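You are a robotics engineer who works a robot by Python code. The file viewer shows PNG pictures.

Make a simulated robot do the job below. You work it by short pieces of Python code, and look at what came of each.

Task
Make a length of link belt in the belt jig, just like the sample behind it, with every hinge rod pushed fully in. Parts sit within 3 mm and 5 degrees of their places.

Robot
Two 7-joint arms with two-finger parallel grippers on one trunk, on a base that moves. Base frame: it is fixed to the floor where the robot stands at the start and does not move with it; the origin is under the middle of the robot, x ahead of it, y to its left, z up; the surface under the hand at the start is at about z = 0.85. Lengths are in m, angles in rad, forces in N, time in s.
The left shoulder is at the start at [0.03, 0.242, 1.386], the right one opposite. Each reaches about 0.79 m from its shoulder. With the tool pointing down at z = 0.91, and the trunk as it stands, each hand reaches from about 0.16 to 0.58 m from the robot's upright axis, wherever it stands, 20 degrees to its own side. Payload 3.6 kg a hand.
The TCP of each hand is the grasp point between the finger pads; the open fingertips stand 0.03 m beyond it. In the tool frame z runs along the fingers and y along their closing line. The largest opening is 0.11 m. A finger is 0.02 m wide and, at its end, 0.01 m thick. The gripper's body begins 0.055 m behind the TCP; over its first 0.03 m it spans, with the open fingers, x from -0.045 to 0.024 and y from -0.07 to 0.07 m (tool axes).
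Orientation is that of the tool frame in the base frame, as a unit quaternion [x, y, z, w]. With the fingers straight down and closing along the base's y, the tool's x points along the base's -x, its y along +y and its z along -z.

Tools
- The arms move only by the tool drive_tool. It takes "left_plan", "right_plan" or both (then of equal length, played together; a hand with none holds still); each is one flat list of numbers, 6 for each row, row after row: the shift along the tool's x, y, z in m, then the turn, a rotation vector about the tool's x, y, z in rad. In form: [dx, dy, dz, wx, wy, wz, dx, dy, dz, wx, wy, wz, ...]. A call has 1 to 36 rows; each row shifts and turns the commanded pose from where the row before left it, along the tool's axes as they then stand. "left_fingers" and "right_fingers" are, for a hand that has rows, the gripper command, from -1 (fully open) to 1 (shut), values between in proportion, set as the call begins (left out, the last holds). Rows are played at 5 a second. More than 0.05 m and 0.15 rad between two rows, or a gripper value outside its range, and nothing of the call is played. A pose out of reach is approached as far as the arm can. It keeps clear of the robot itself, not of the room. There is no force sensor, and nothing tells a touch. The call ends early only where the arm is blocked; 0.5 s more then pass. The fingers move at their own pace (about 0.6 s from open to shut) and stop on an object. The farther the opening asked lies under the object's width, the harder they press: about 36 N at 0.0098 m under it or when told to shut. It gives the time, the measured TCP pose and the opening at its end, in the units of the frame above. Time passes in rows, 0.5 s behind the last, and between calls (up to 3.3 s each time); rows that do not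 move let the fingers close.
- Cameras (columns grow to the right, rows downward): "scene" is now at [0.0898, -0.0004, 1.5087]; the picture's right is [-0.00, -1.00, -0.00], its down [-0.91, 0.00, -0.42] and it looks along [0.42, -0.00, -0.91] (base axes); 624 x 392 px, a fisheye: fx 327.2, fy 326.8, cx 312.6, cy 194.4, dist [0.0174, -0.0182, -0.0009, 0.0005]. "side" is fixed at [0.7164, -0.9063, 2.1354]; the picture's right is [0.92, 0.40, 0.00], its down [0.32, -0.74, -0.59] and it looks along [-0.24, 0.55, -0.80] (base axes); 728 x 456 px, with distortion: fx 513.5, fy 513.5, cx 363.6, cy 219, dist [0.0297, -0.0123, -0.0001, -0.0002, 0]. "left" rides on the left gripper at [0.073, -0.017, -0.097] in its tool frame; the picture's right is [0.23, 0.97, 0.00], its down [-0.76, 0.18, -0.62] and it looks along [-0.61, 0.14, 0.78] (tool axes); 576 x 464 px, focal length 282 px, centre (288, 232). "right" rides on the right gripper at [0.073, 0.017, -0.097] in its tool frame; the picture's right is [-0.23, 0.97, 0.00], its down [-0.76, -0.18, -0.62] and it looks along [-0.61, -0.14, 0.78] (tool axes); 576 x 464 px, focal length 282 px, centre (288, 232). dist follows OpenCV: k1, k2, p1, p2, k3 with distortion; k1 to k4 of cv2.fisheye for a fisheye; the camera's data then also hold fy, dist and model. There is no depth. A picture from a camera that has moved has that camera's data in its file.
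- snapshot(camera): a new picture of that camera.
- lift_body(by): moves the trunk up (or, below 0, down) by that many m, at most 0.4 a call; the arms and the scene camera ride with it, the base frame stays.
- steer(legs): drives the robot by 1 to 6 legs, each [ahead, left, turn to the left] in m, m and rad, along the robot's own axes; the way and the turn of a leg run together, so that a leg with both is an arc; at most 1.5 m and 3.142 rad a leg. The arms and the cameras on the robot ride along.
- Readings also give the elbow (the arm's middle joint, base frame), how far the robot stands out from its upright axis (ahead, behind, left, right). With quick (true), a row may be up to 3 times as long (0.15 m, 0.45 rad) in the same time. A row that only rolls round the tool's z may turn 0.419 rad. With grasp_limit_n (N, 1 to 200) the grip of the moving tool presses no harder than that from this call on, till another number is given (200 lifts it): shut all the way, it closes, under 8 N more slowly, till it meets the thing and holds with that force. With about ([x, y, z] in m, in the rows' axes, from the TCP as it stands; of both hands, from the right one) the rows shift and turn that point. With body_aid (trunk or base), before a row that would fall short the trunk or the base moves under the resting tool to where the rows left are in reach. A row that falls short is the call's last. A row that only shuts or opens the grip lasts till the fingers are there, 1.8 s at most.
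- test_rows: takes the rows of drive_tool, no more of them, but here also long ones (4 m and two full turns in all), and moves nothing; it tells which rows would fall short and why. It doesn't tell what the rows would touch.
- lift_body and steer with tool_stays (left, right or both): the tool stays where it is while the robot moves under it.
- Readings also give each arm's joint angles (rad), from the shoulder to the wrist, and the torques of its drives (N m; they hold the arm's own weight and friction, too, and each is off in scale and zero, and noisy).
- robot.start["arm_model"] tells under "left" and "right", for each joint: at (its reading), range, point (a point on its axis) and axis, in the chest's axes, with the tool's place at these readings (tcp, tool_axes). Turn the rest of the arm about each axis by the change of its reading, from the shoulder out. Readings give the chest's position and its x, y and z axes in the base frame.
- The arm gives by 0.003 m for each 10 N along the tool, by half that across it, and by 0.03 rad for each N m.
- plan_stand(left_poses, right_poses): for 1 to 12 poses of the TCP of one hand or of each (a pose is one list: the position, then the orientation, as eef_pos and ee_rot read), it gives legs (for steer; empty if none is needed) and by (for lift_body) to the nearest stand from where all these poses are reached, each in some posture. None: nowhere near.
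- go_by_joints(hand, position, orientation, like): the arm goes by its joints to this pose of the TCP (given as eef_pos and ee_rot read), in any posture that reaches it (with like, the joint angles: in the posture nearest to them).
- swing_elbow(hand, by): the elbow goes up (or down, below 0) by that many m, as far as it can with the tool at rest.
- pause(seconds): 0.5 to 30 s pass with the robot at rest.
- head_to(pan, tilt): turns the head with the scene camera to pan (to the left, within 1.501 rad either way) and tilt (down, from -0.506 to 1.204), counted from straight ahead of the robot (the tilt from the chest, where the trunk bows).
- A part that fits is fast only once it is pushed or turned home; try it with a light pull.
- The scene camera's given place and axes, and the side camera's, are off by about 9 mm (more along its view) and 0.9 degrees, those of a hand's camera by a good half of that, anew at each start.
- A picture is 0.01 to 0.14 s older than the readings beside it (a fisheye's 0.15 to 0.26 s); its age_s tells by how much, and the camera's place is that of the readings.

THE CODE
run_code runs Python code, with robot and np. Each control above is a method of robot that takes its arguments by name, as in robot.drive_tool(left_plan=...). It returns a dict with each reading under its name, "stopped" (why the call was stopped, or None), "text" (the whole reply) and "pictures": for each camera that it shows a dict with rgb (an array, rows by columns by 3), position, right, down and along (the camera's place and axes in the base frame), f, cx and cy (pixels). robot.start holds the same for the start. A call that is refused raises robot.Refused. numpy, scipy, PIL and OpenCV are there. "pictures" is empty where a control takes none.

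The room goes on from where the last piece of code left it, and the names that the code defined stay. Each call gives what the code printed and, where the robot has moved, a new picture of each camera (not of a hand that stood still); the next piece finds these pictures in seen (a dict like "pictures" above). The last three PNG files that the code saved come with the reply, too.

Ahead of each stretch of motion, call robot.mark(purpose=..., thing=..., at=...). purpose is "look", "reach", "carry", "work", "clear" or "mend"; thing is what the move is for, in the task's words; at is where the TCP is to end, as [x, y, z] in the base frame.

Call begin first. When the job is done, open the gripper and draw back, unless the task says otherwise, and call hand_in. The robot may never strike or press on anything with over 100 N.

Request:
begin()

```text
The code runs in /workdir/runs/start0.
time: 0.0
left_eef_pos: [0.3471, -0.0364, 1.2045]
left_ee_rot: [-0.001, 1.0, 0.0, 0.0]
left_width: 0.1102
left_joint angles: [1.824, 0.112, -1.768, 1.791, -1.869, 1.623, -1.988]
left_joint torques: [14.03, 1.51, 7.6, -0.44, -0.11, 0.02, 0.22]
left_elbow: [0.3385, 0.246, 1.4499]
right_eef_pos: [0.384, -0.4224, 1.1984]
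right_ee_rot: [0.0, 1.0, 0.0, 0.0]
right_width: 0.11
right_joint angles: [1.204, -0.342, 1.108, 1.904, 0.768, 2.615, 0.648]
right_joint torques: [12.83, -0.29, -6.52, 2.57, -0.28, 0.13, 0.13]
right_elbow: [0.3112, -0.1622, 1.2822]
trunk travel left (down, up): [-0.5, 0.263]
robot x, y, heading: [-0.0034, 0.0015, 0.0]
stands out: [0.441, 0.278, 0.309, 0.492]
chest position: [0.011, 0.0002, 1.3873]
chest axes: [[0.9996, 0.0, -0.0282], [0.0, 1.0, 0.0001], [0.0282, -0.0001, 0.9996]]
head pan, tilt: [-0.005, 1.133]
at 0 s; pictures: scene, right, left, side
```

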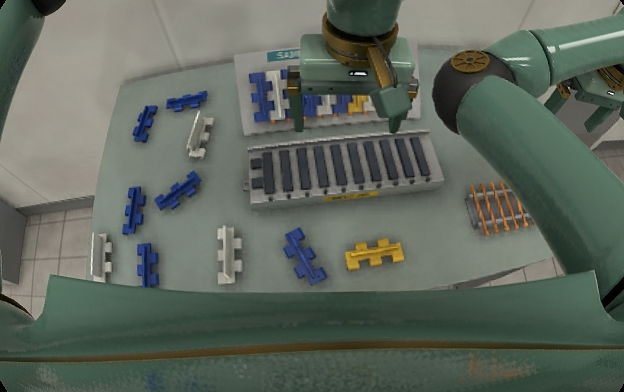

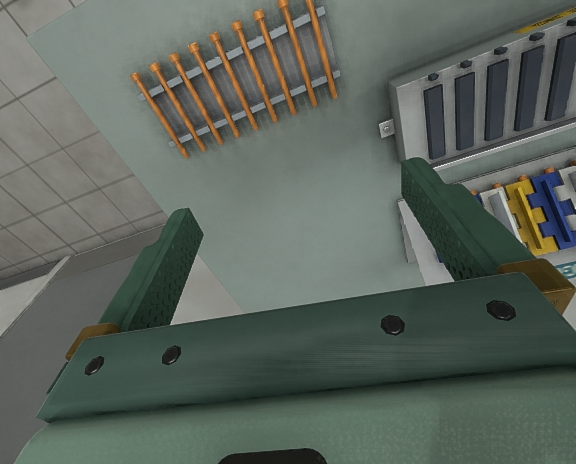

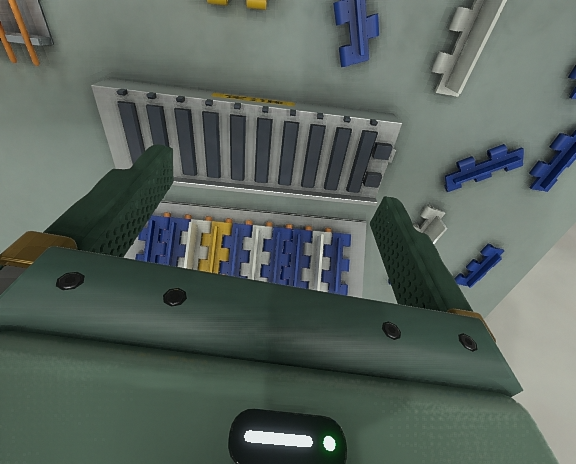

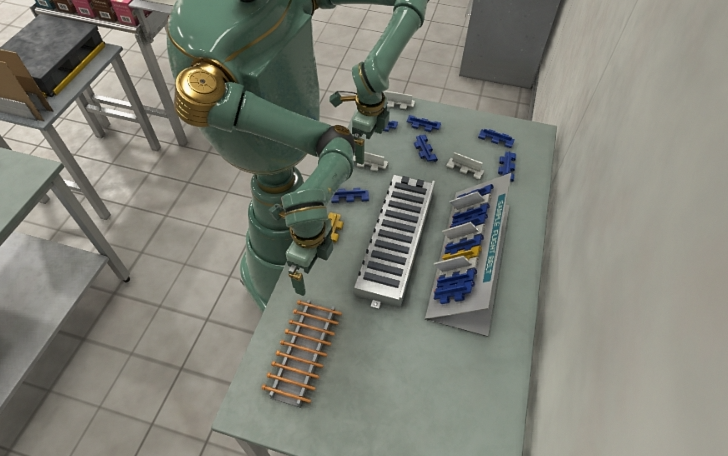

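```python
import cv2, json
from PIL import Image
st=robot.start
print(st.keys())
for k,v in st['pictures'].items():
    print(k,{a:(b if a!='rgb' else b.shape) for a,b in v.items()})
print(st['arm_model'])
def up(rgb,box=None,s=3,name='a.png'):
    im=Image.fromarray(rgb)
    if box: im=im.crop(box)
    im=im.resize((int(im.width*s),int(im.height*s)),Image.LANCZOS); im.save(name)
P0=st['pictures']
up(P0['scene']['rgb'],(70,30,560,300),3,'a.png')
up(P0['left']['rgb'],(70,60,430,310),4,'b.png')
up(P0['side']['rgb'],(240,80,560,420),4,'c.png')
```

```text
dict_keys(['stopped', 'text', 'time', 'left_eef_pos', 'left_ee_rot', 'left_width', 'left_joint angles', 'left_joint torques', 'left_elbow', 'right_eef_pos', 'right_ee_rot', 'right_width', 'right_joint angles', 'right_joint torques', 'right_elbow', 'trunk travel left (down, up)', 'robot x, y, heading', 'stands out', 'chest position', 'chest axes', 'head pan, tilt', 'pictures', 'arm_model'])
scene {'position': array([ 8.9800e-02, -4.0000e-04,  1.5087e+00]), 'right': array([-4.6e-03, -1.0e+00, -1.0e-04]), 'down': array([-0.9056,  0.0042, -0.4242]), 'along': array([ 0.4242, -0.0019, -0.9056]), 'f': 327.2, 'cx': 312.6, 'cy': 194.4, 'fy': 326.8, 'dist': array([ 0.0174, -0.0182, -0.0009,  0.0005]), 'model': 'fisheye', 'age_s': 0.18, 'rgb': (392, 624, 3)}
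right {'position': array([ 0.3106, -0.4041,  1.2963]), 'right': array([ 0.2266,  0.974 , -0.0016]), 'down': array([ 0.7615, -0.1762,  0.6237]), 'along': array([ 0.6072, -0.1425, -0.7817]), 'f': 282.0, 'cx': 288.0, 'cy': 232.0, 'age_s': 0.017, 'rgb': (464, 576, 3)}
left {'position': array([ 0.2733, -0.0554,  1.3036]), 'right': array([-2.277e-01,  9.737e-01,  7.000e-04]), 'down': array([0.7615, 0.1776, 0.6233]), 'along': array([ 0.6068,  0.1425, -0.7819]), 'f': 282.0, 'cx': 288.0, 'cy': 232.0, 'age_s': 0.044, 'rgb': (464, 576, 3)}
side {'position': array([ 0.7164, -0.9063,  2.1354]), 'right': array([0.9172, 0.3985, 0.    ]), 'down': array([ 0.3205, -0.7376, -0.5943]), 'along': array([-0.2368,  0.5451, -0.8042]), 'f': 513.5, 'cx': 363.6, 'cy': 219.0, 'fy': 513.5, 'dist': array([ 0.0297, -0.0123, -0.0001, -0.0002,  0.    ]), 'model': 'radial', 'age_s': 0.099, 'rgb': (456, 728, 3)}
{'left': {'at': [1.82457, 0.11118, -1.76819, 1.79071, -1.86942, 1.62298, -1.98776], 'range': [[-1.15192, 2.96706], [-0.40143, 2.56563], [-2.56563, 2.56563], [0.03491, 2.51327], [-2.86234, 2.86234], [-2.86234, 2.86234], [-3.00197, 3.00197]], 'point': [[0.0194, 0.1738, 0.0002], [0.0194, 0.2418, 0.0002], [0.1094, 0.2522, 0.0236], [0.324, 0.248, 0.0734], [0.3469, 0.1551, 0.0599], [0.3353, -0.0359, 0.0182], [0.3369, -0.0359, -0.0368]], 'axis': [[0.0, -1.0, 0.0001], [-0.2514, 0.0001, 0.9679], [-0.9619, -0.1109, -0.2499], [0.2255, 0.1948, -0.9546], [0.0591, 0.9753, 0.213], [0.7769, 0.3518, 0.5222], [-0.0279, -0.0003, 0.9996]], 'slides': [False, False, False, False, False, False, False], 'tcp': [0.3406, -0.0358, -0.1717], 'tool_axes': [[-0.9996, -0.0015, -0.0279], [-0.0015, 1.0, 0.0002], [0.0279, 0.0003, -0.9996]]}, 'right': {'at': [1.20358, -0.34174, 1.10881, 1.90398, 0.76742, 2.61433, 0.64804], 'range':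 [[-1.15192, 2.96706], [-0.40143, 2.56563], [-2.56563, 2.56563], [0.03491, 2.51327], [-2.86234, 2.86234], [-2.86234, 2.86234], [-3.00197, 3.00197]], 'point': [[0.0194, -0.1735, 0.0003], [0.0194, -0.2416, 0.0003], [0.1017, -0.2102, -0.0314], [0.3066, -0.1616, -0.0962], [0.3468, -0.244, -0.0655], [0.3719, -0.4215, 0.0133], [0.3735, -0.4215, -0.0417]], 'axis': [[0.0, -1.0, 0.0001], [-0.3587, -0.0001, -0.9335], [0.8795, 0.3351, -0.3379], [-0.1816, -0.42, -0.8892], [0.128, -0.9066, 0.4021], [0.537, -0.6907, -0.4844], [0.0293, -0.0004, -0.9996]], 'slides': [False, False, False, False, False, False, False], 'tcp': [0.3775, -0.4216, -0.1767], 'tool_axes': [[-0.9996, 0.0002, -0.0293], [0.0002, 1.0, -0.0004], [0.0293, -0.0004, -0.9996]]}}
at 0 s; pictures: a.png, b.png, c.png
```

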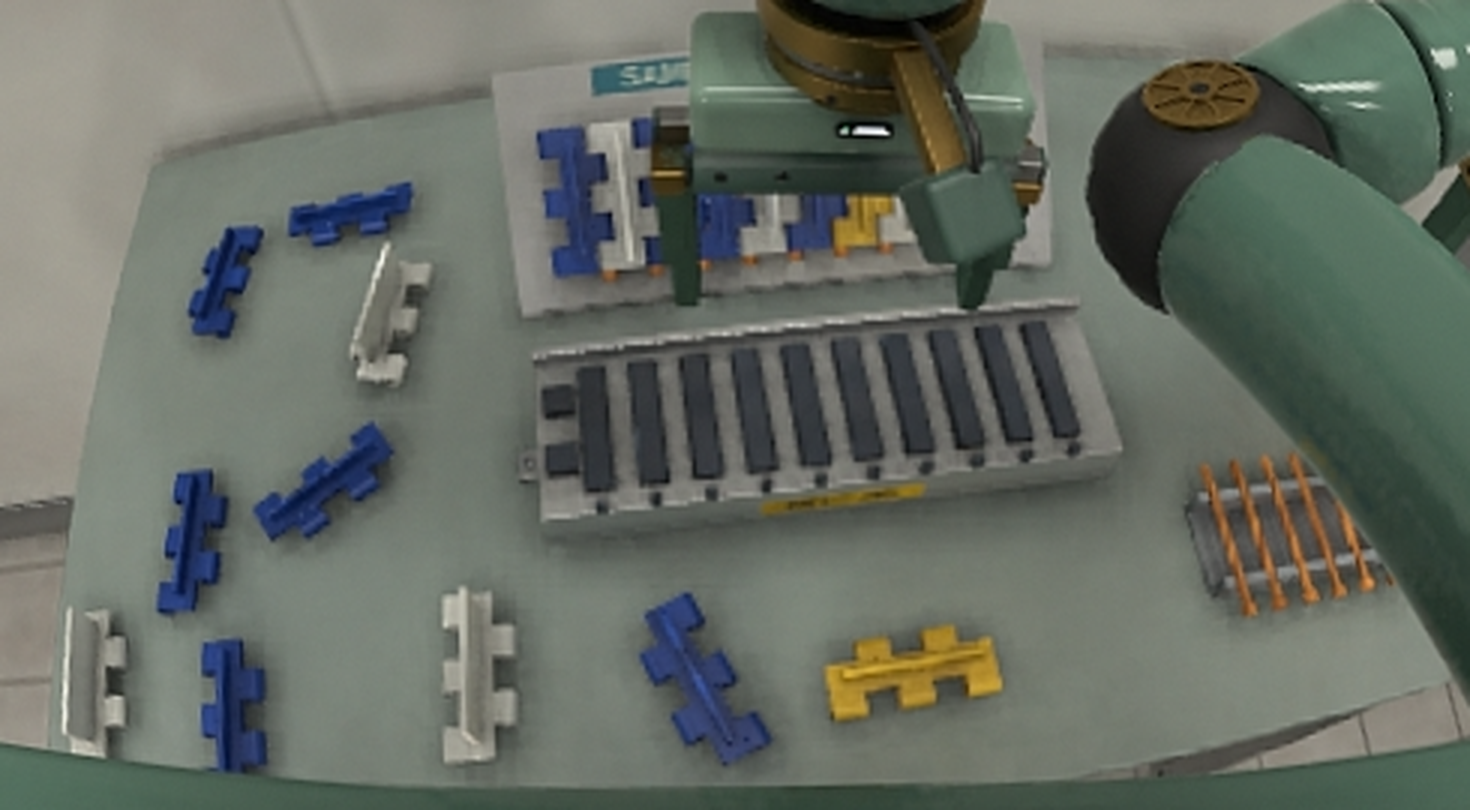

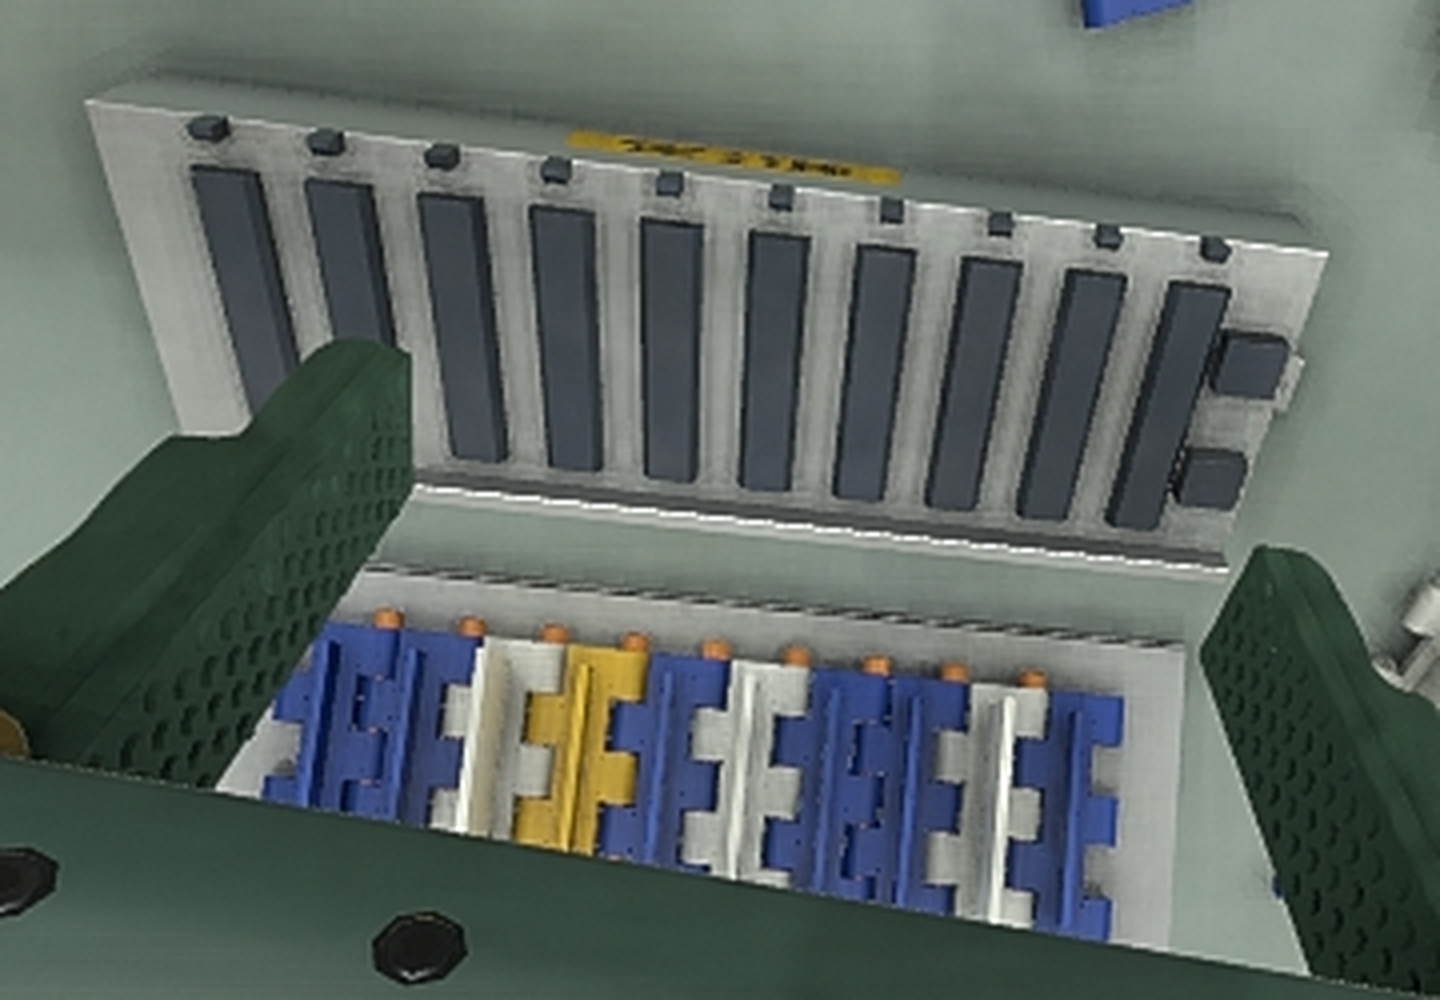

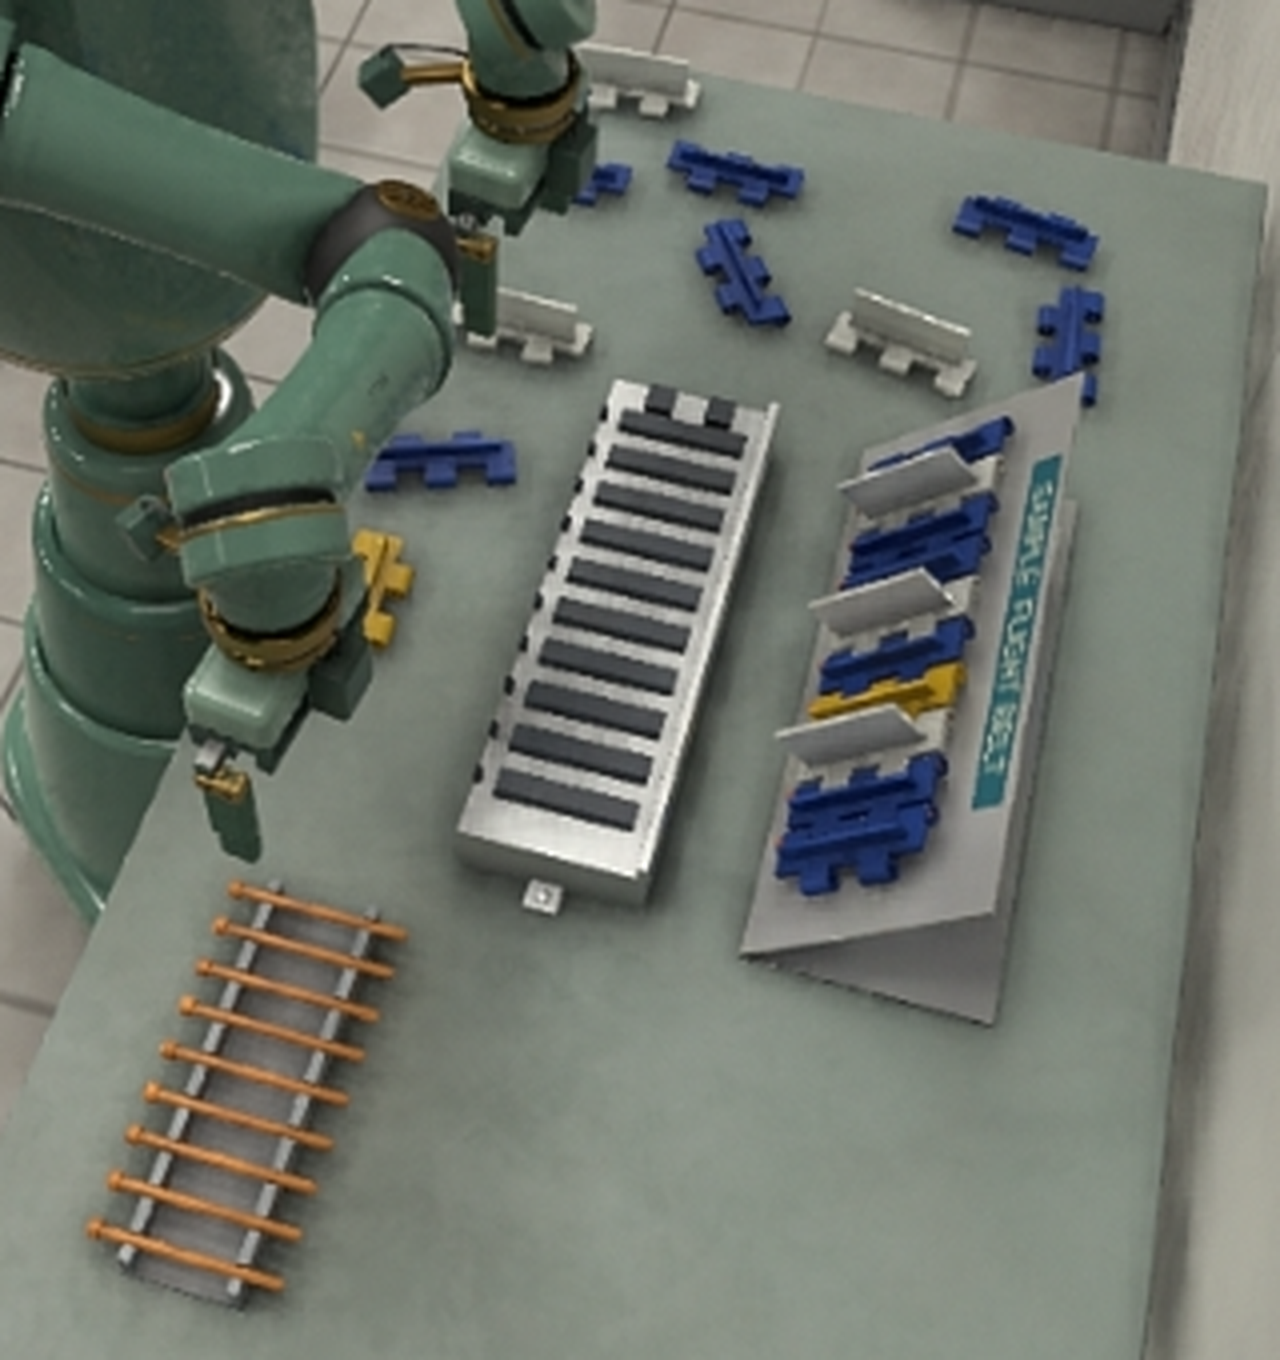

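```python
from scipy.spatial.transform import Rotation as Rot
from scipy.optimize import least_squares
np.set_printoptions(precision=4,suppress=True,linewidth=160)
def camR(c):
    M=np.array([c['right'],c['down'],c['along']],float)
    u,s,vt=np.linalg.svd(M); return u@vt
def proj(c,X):
    X=np.asarray(X,float); sh=X.shape[:-1]; X=X.reshape(-1,3)
    p=(X-np.asarray(c['position']))@camR(c).T
    a=p[:,0]/p[:,2]; b=p[:,1]/p[:,2]
    m=c.get('model'); fy=c.get('fy',c['f'])
    if m=='fisheye':
        r=np.hypot(a,b)+1e-12; th=np.arctan(r); k=c['dist']
        td=th*(1+k[0]*th**2+k[1]*th**4+k[2]*th**6+k[3]*th**8); a=a*td/r; b=b*td/r
    elif m=='radial':
        k=c['dist']; r2=a*a+b*b; g=1+k[0]*r2+k[1]*r2**2+k[4]*r2**3
        a,b=a*g+2*k[2]*a*b+k[3]*(r2+2*a*a), b*g+k[2]*(r2+2*b*b)+2*k[3]*a*b
    return np.stack([c['f']*a+c['cx'],fy*b+c['cy']],-1).reshape(sh+(2,))
def ray(c,uv):
    uv=np.asarray(uv,float).reshape(-1,1,2); fy=c.get('fy',c['f'])
    K=np.array([[c['f'],0,c['cx']],[0,fy,c['cy']],[0,0,1.]]); m=c.get('model')
    if m=='fisheye': n=cv2.fisheye.undistortPoints(uv,K,np.array(c['dist'],float))
    elif m=='radial': n=cv2.undistortPoints(uv,K,np.array(c['dist'],float))
    else: n=(uv-K[:2,2])/c['f']
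    n=n.reshape(-1,2); d=np.c_[n,np.ones(len(n))]@camR(c); return d/np.linalg.norm(d,axis=1,keepdims=True)
def onz(c,uv,z):
    d=ray(c,uv); o=np.asarray(c['position']); return o+d*((z-o[2])/d[:,2])[:,None]
def tri(obs):
    A=np.zeros((3,3)); b=np.zeros(3)
    for c,uv in obs:
        d=ray(c,uv)[0]; M=np.eye(3)-np.outer(d,d); A+=M; b+=M@np.asarray(c['position'])
    X=np.linalg.solve(A,b); return X,[proj(c,X)-uv for c,uv in obs]
def ortho(c,z,xr,yr,res=0.0005,grid=0.05):
    xs=np.arange(xr[1],xr[0],-res); ys=np.arange(yr[1],yr[0],-res)
    X,Y=np.meshgrid(xs,ys,indexing='ij'); uv=proj(c,np.stack([X,Y,np.full_like(X,z)],-1)).astype(np.float32)
    im=cv2.remap(np.ascontiguousarray(c['rgb']),uv[...,0],uv[...,1],cv2.INTER_CUBIC)
    if grid:
        for x in np.arange(np.ceil(xr[0]/grid)*grid,xr[1],grid):
            r=int(round((xr[1]-x)/res)); cv2.line(im,(0,r),(12,r),(255,0,0),1); cv2.putText(im,'%.2f'%x,(14,r+4),0,0.4,(255,0,0),1)
            for y in np.arange(np.ceil(yr[0]/grid)*grid,yr[1],grid):
                cc=int(round((yr[1]-y)/res)); cv2.drawMarker(im,(cc,r),(255,0,0),cv2.MARKER_CROSS,5,1)
        for y in np.arange(np.ceil(yr[0]/grid)*grid,yr[1],grid):
            cc=int(round((yr[1]-y)/res)); cv2.putText(im,'%.2f'%y,(cc-15,12),0,0.4,(255,0,0),1)
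    return im
def save(im,n): Image.fromarray(np.clip(im,0,255).astype(np.uint8)).save(n)
def avg(cam,n=8):
    L=[robot.snapshot(camera=cam)['pictures'][cam] for i in range(n)]
    c=dict(L[-1]); c['rgb']=np.clip(np.mean([l['rgb'].astype(float) for l in L],0)+.5,0,255).astype(np.uint8); return c
r=robot.snapshot(camera='left'); print(r.keys(), r['text'])
S0={k:avg(k,6) for k in ['scene','side','left','right']}
print(robot.snapshot(camera='left')['text'])
save(ortho(S0['scene'],0.86,(0.1,0.65),(-0.5,0.5),0.0007),'a.png')
save(ortho(S0['side'],0.86,(0.1,0.65),(-0.5,0.5),0.0007),'b.png')
save(ortho(S0['left'],0.86,(0.1,0.65),(-0.5,0.5),0.0007),'c.png')
```

```text
dict_keys(['stopped', 'text', 'taken', 'pictures']) taken
taken
at 0 s; pictures: a.png, b.png, c.png
```

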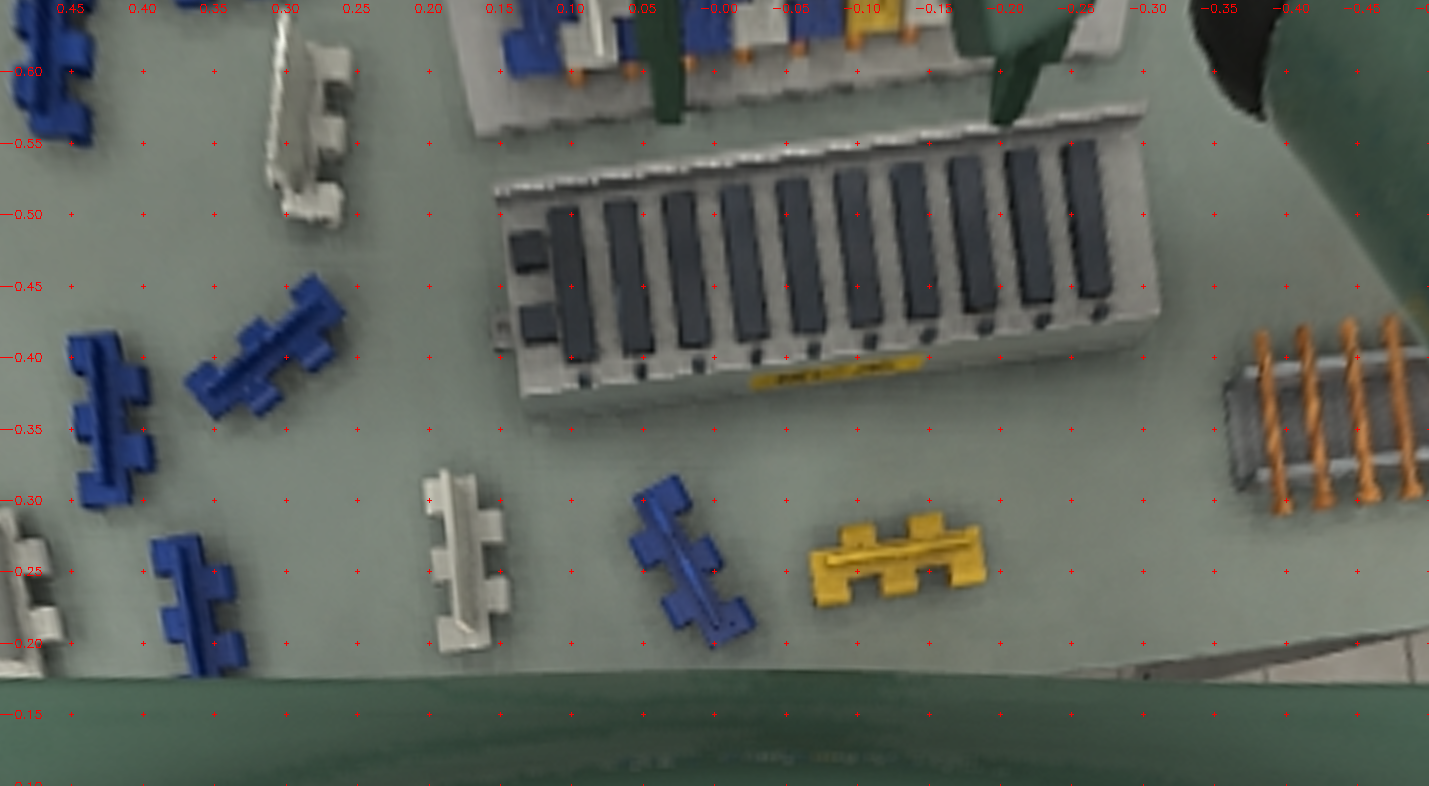

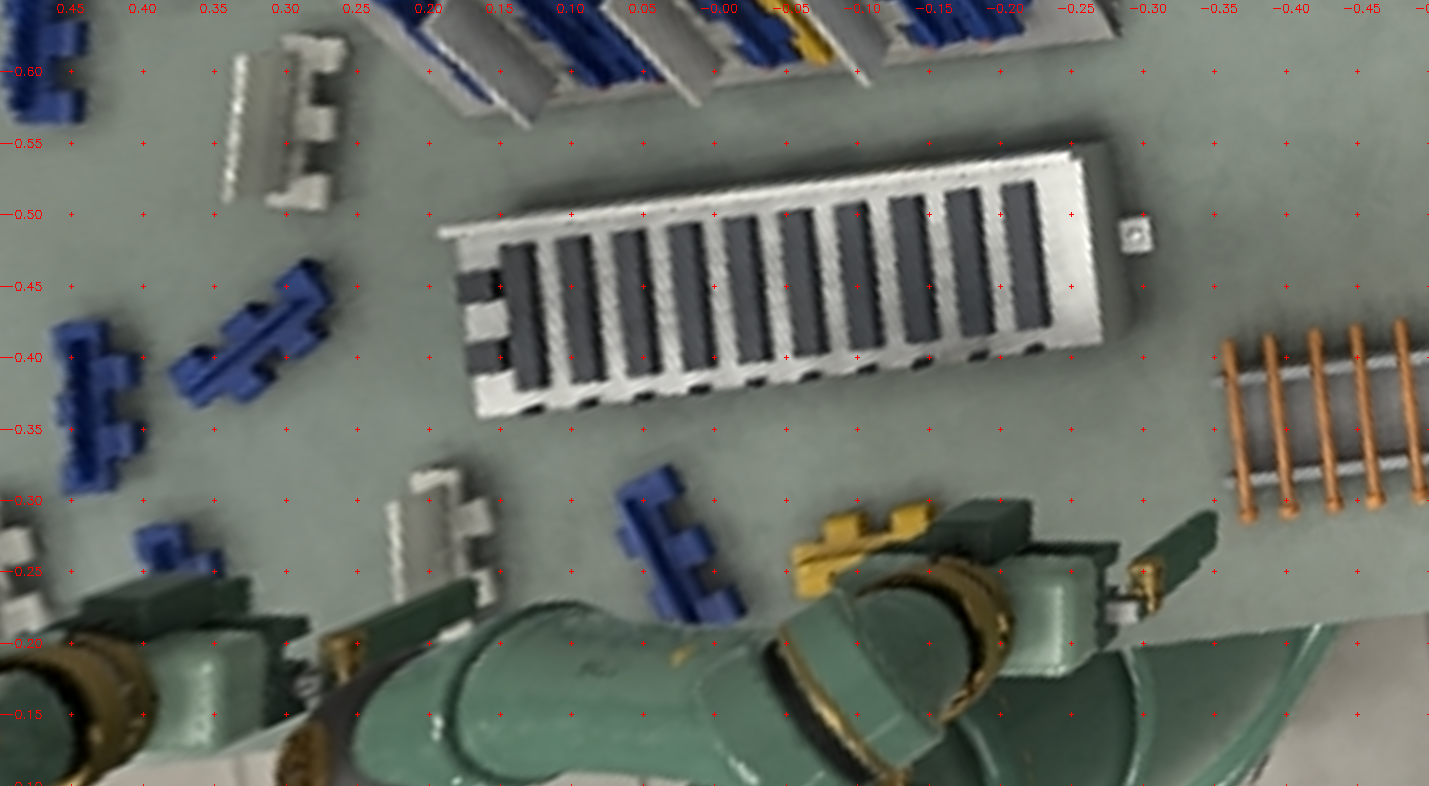

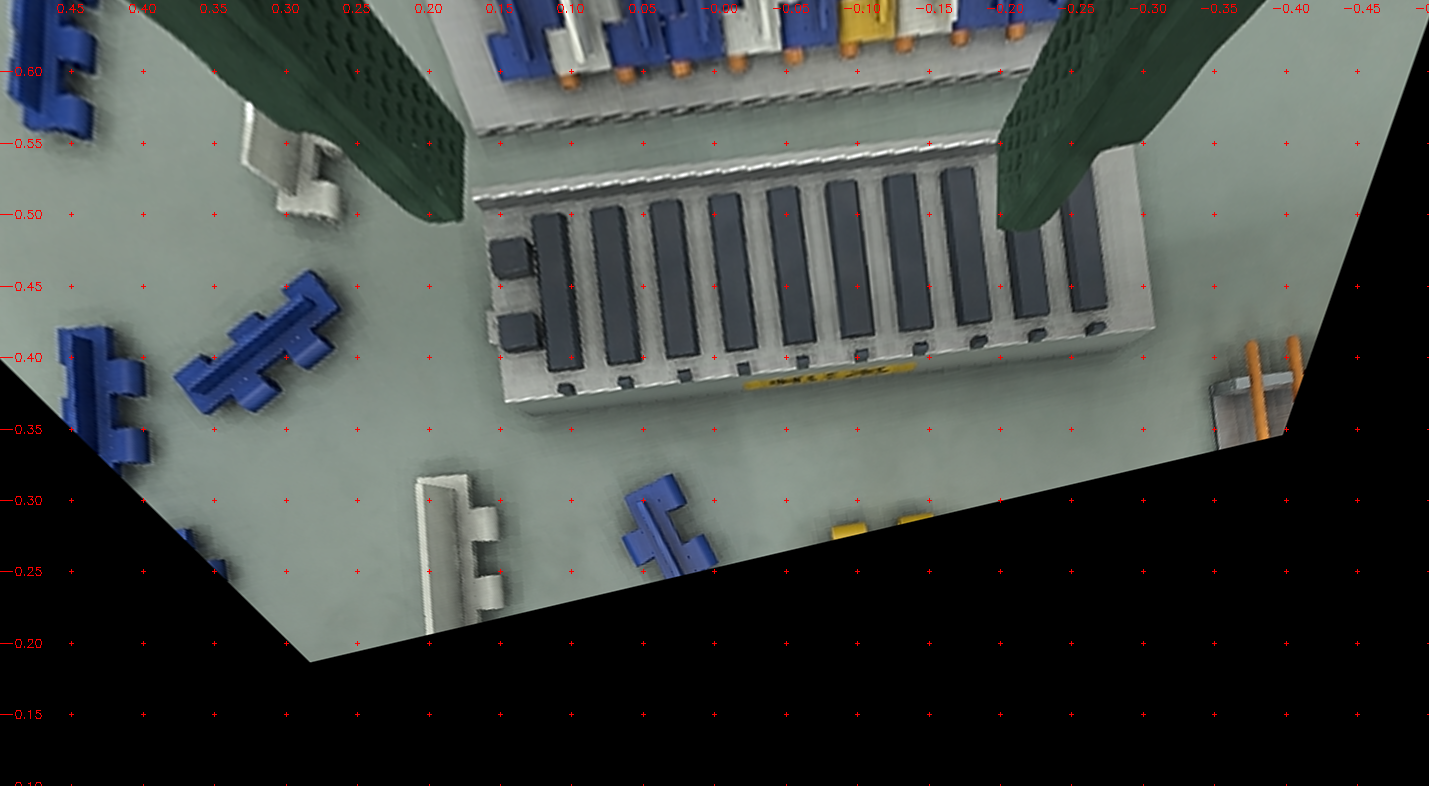

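```python
up(S0['left']['rgb'],(320,0,576,200),6,'a.png')
up(S0['right']['rgb'],(120,0,360,170),6,'b.png')
up(S0['right']['rgb'],(370,0,576,290),5,'c.png')
```

```text
at 0 s; pictures: a.png, b.png, c.png
```

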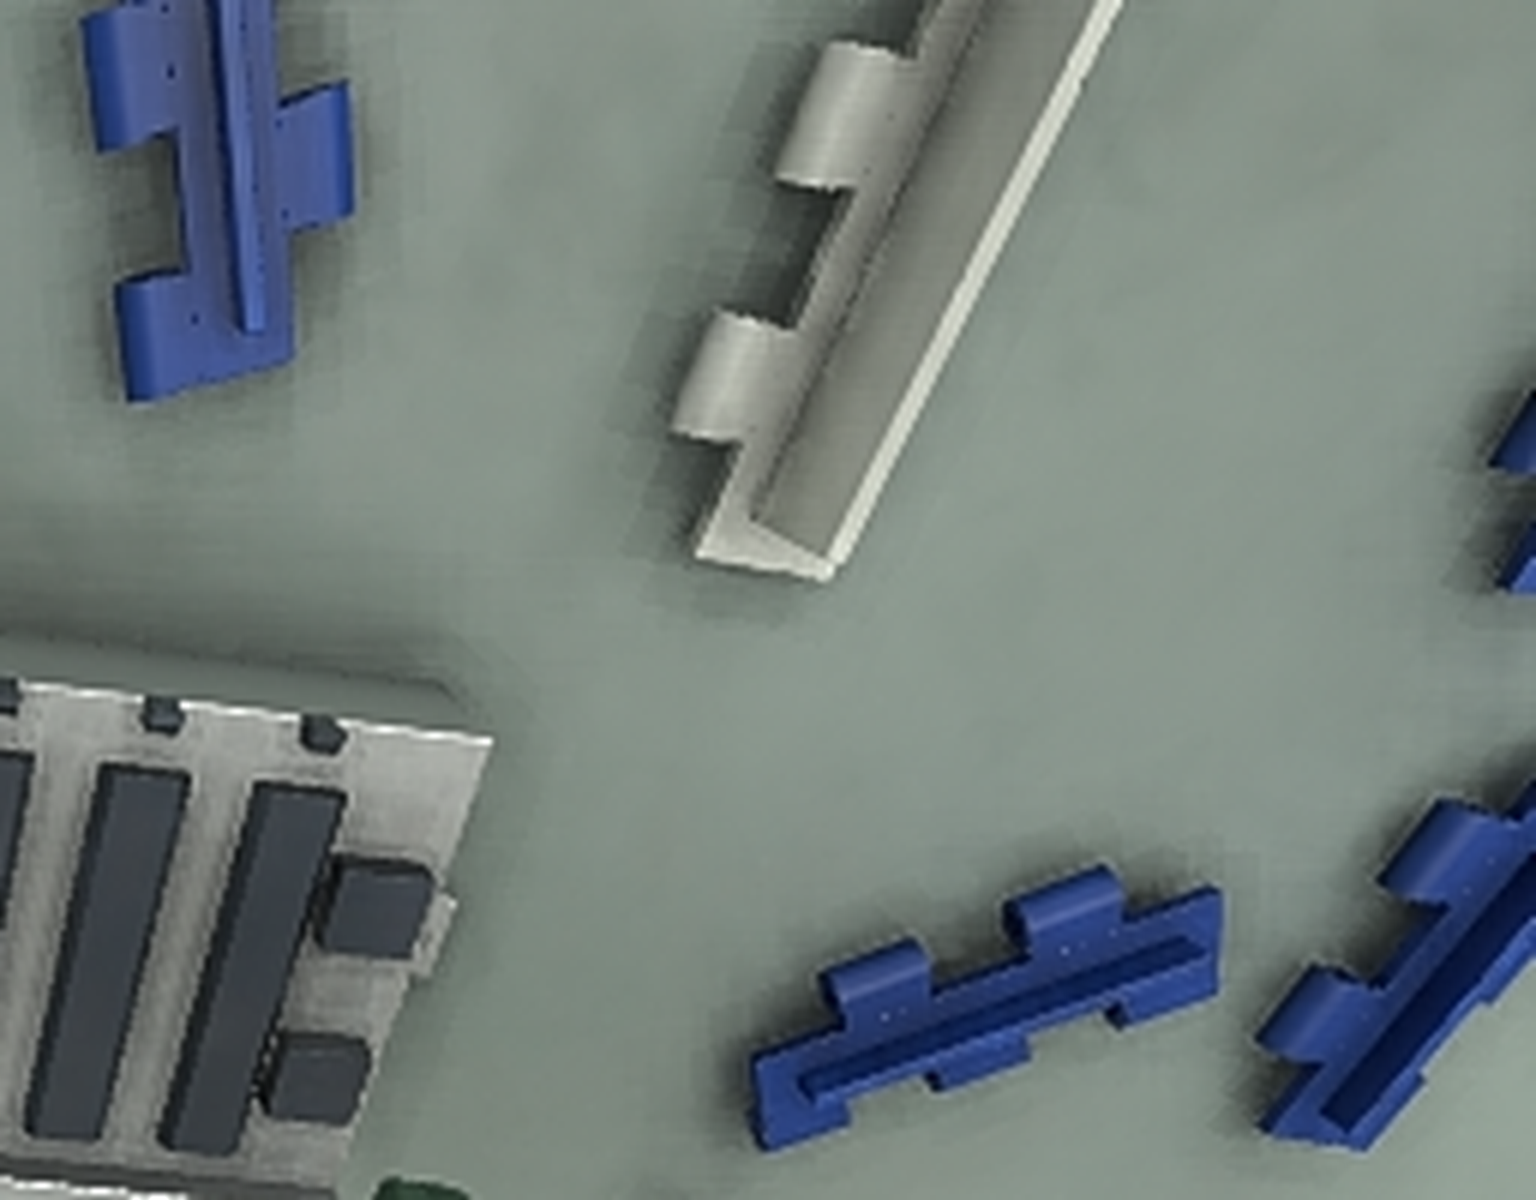

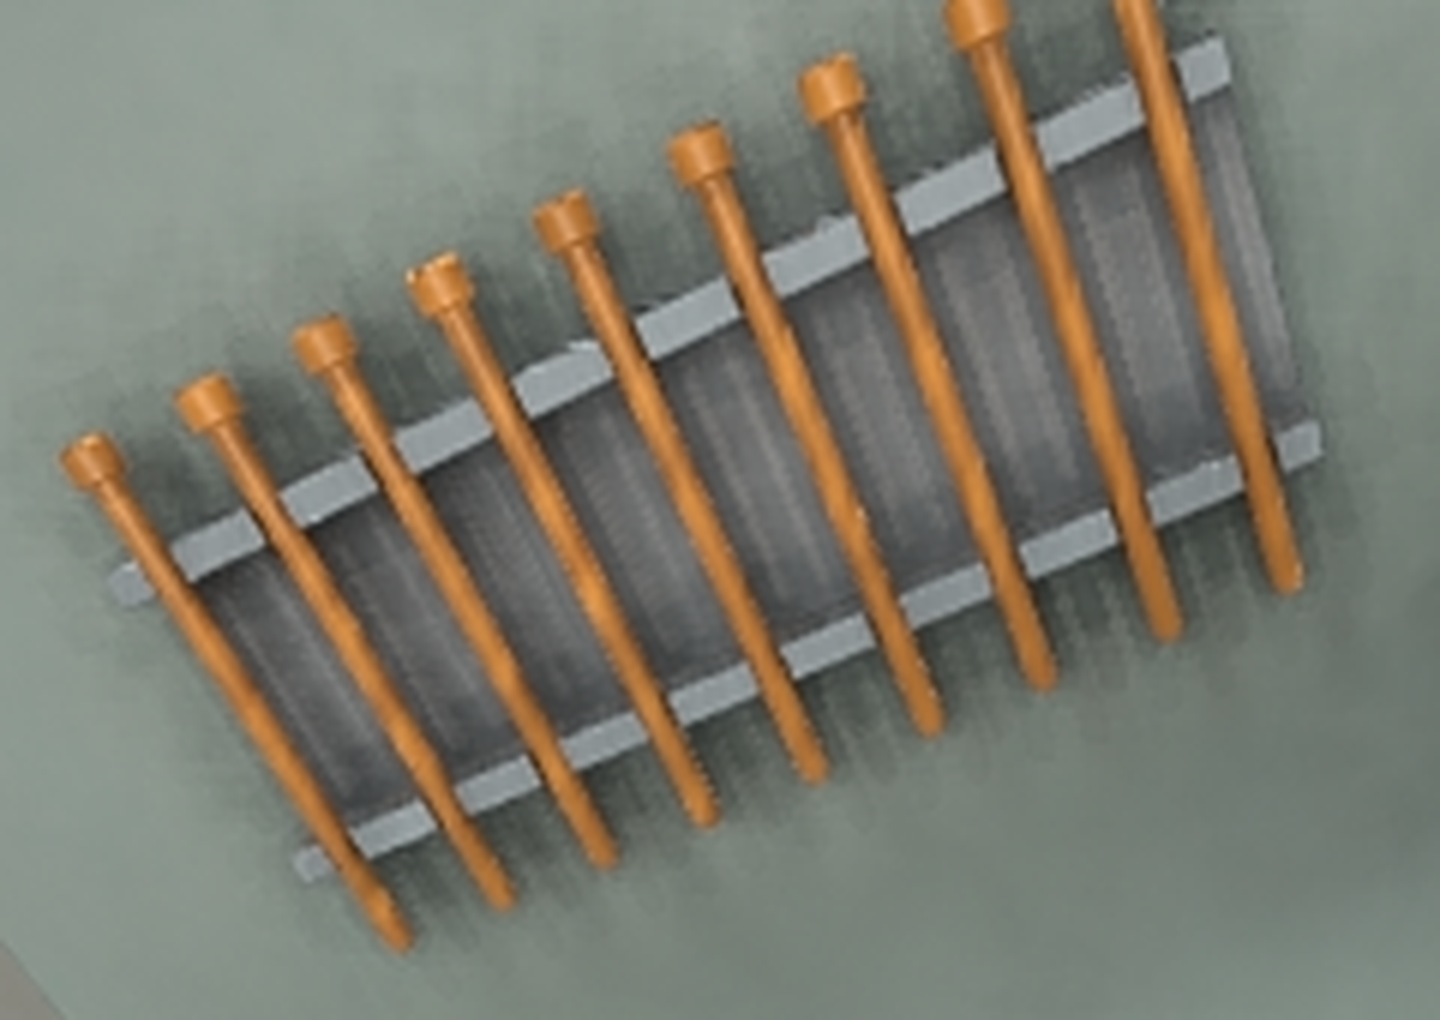

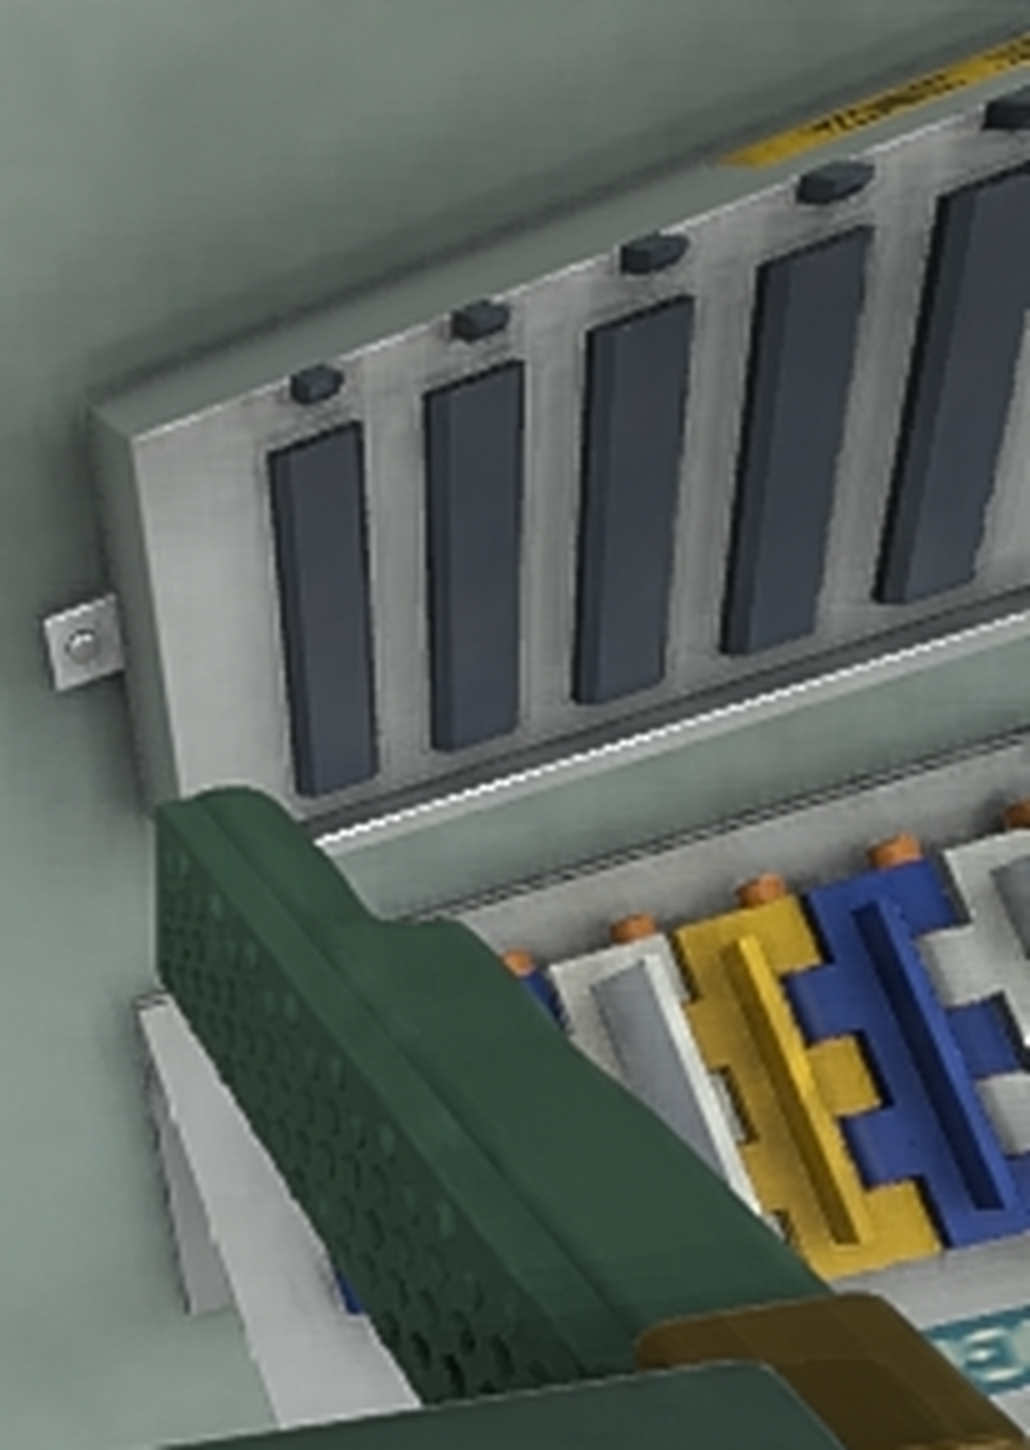

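```python
up(S0['side']['rgb'],(345,165,520,345),8,'a.png')
up(S0['left']['rgb'],(130,190,380,310),6,'b.png')
up(S0['side']['rgb'],(345,80,530,200),8,'c.png')
```

```text
at 0 s; pictures: a.png, b.png, c.png
```

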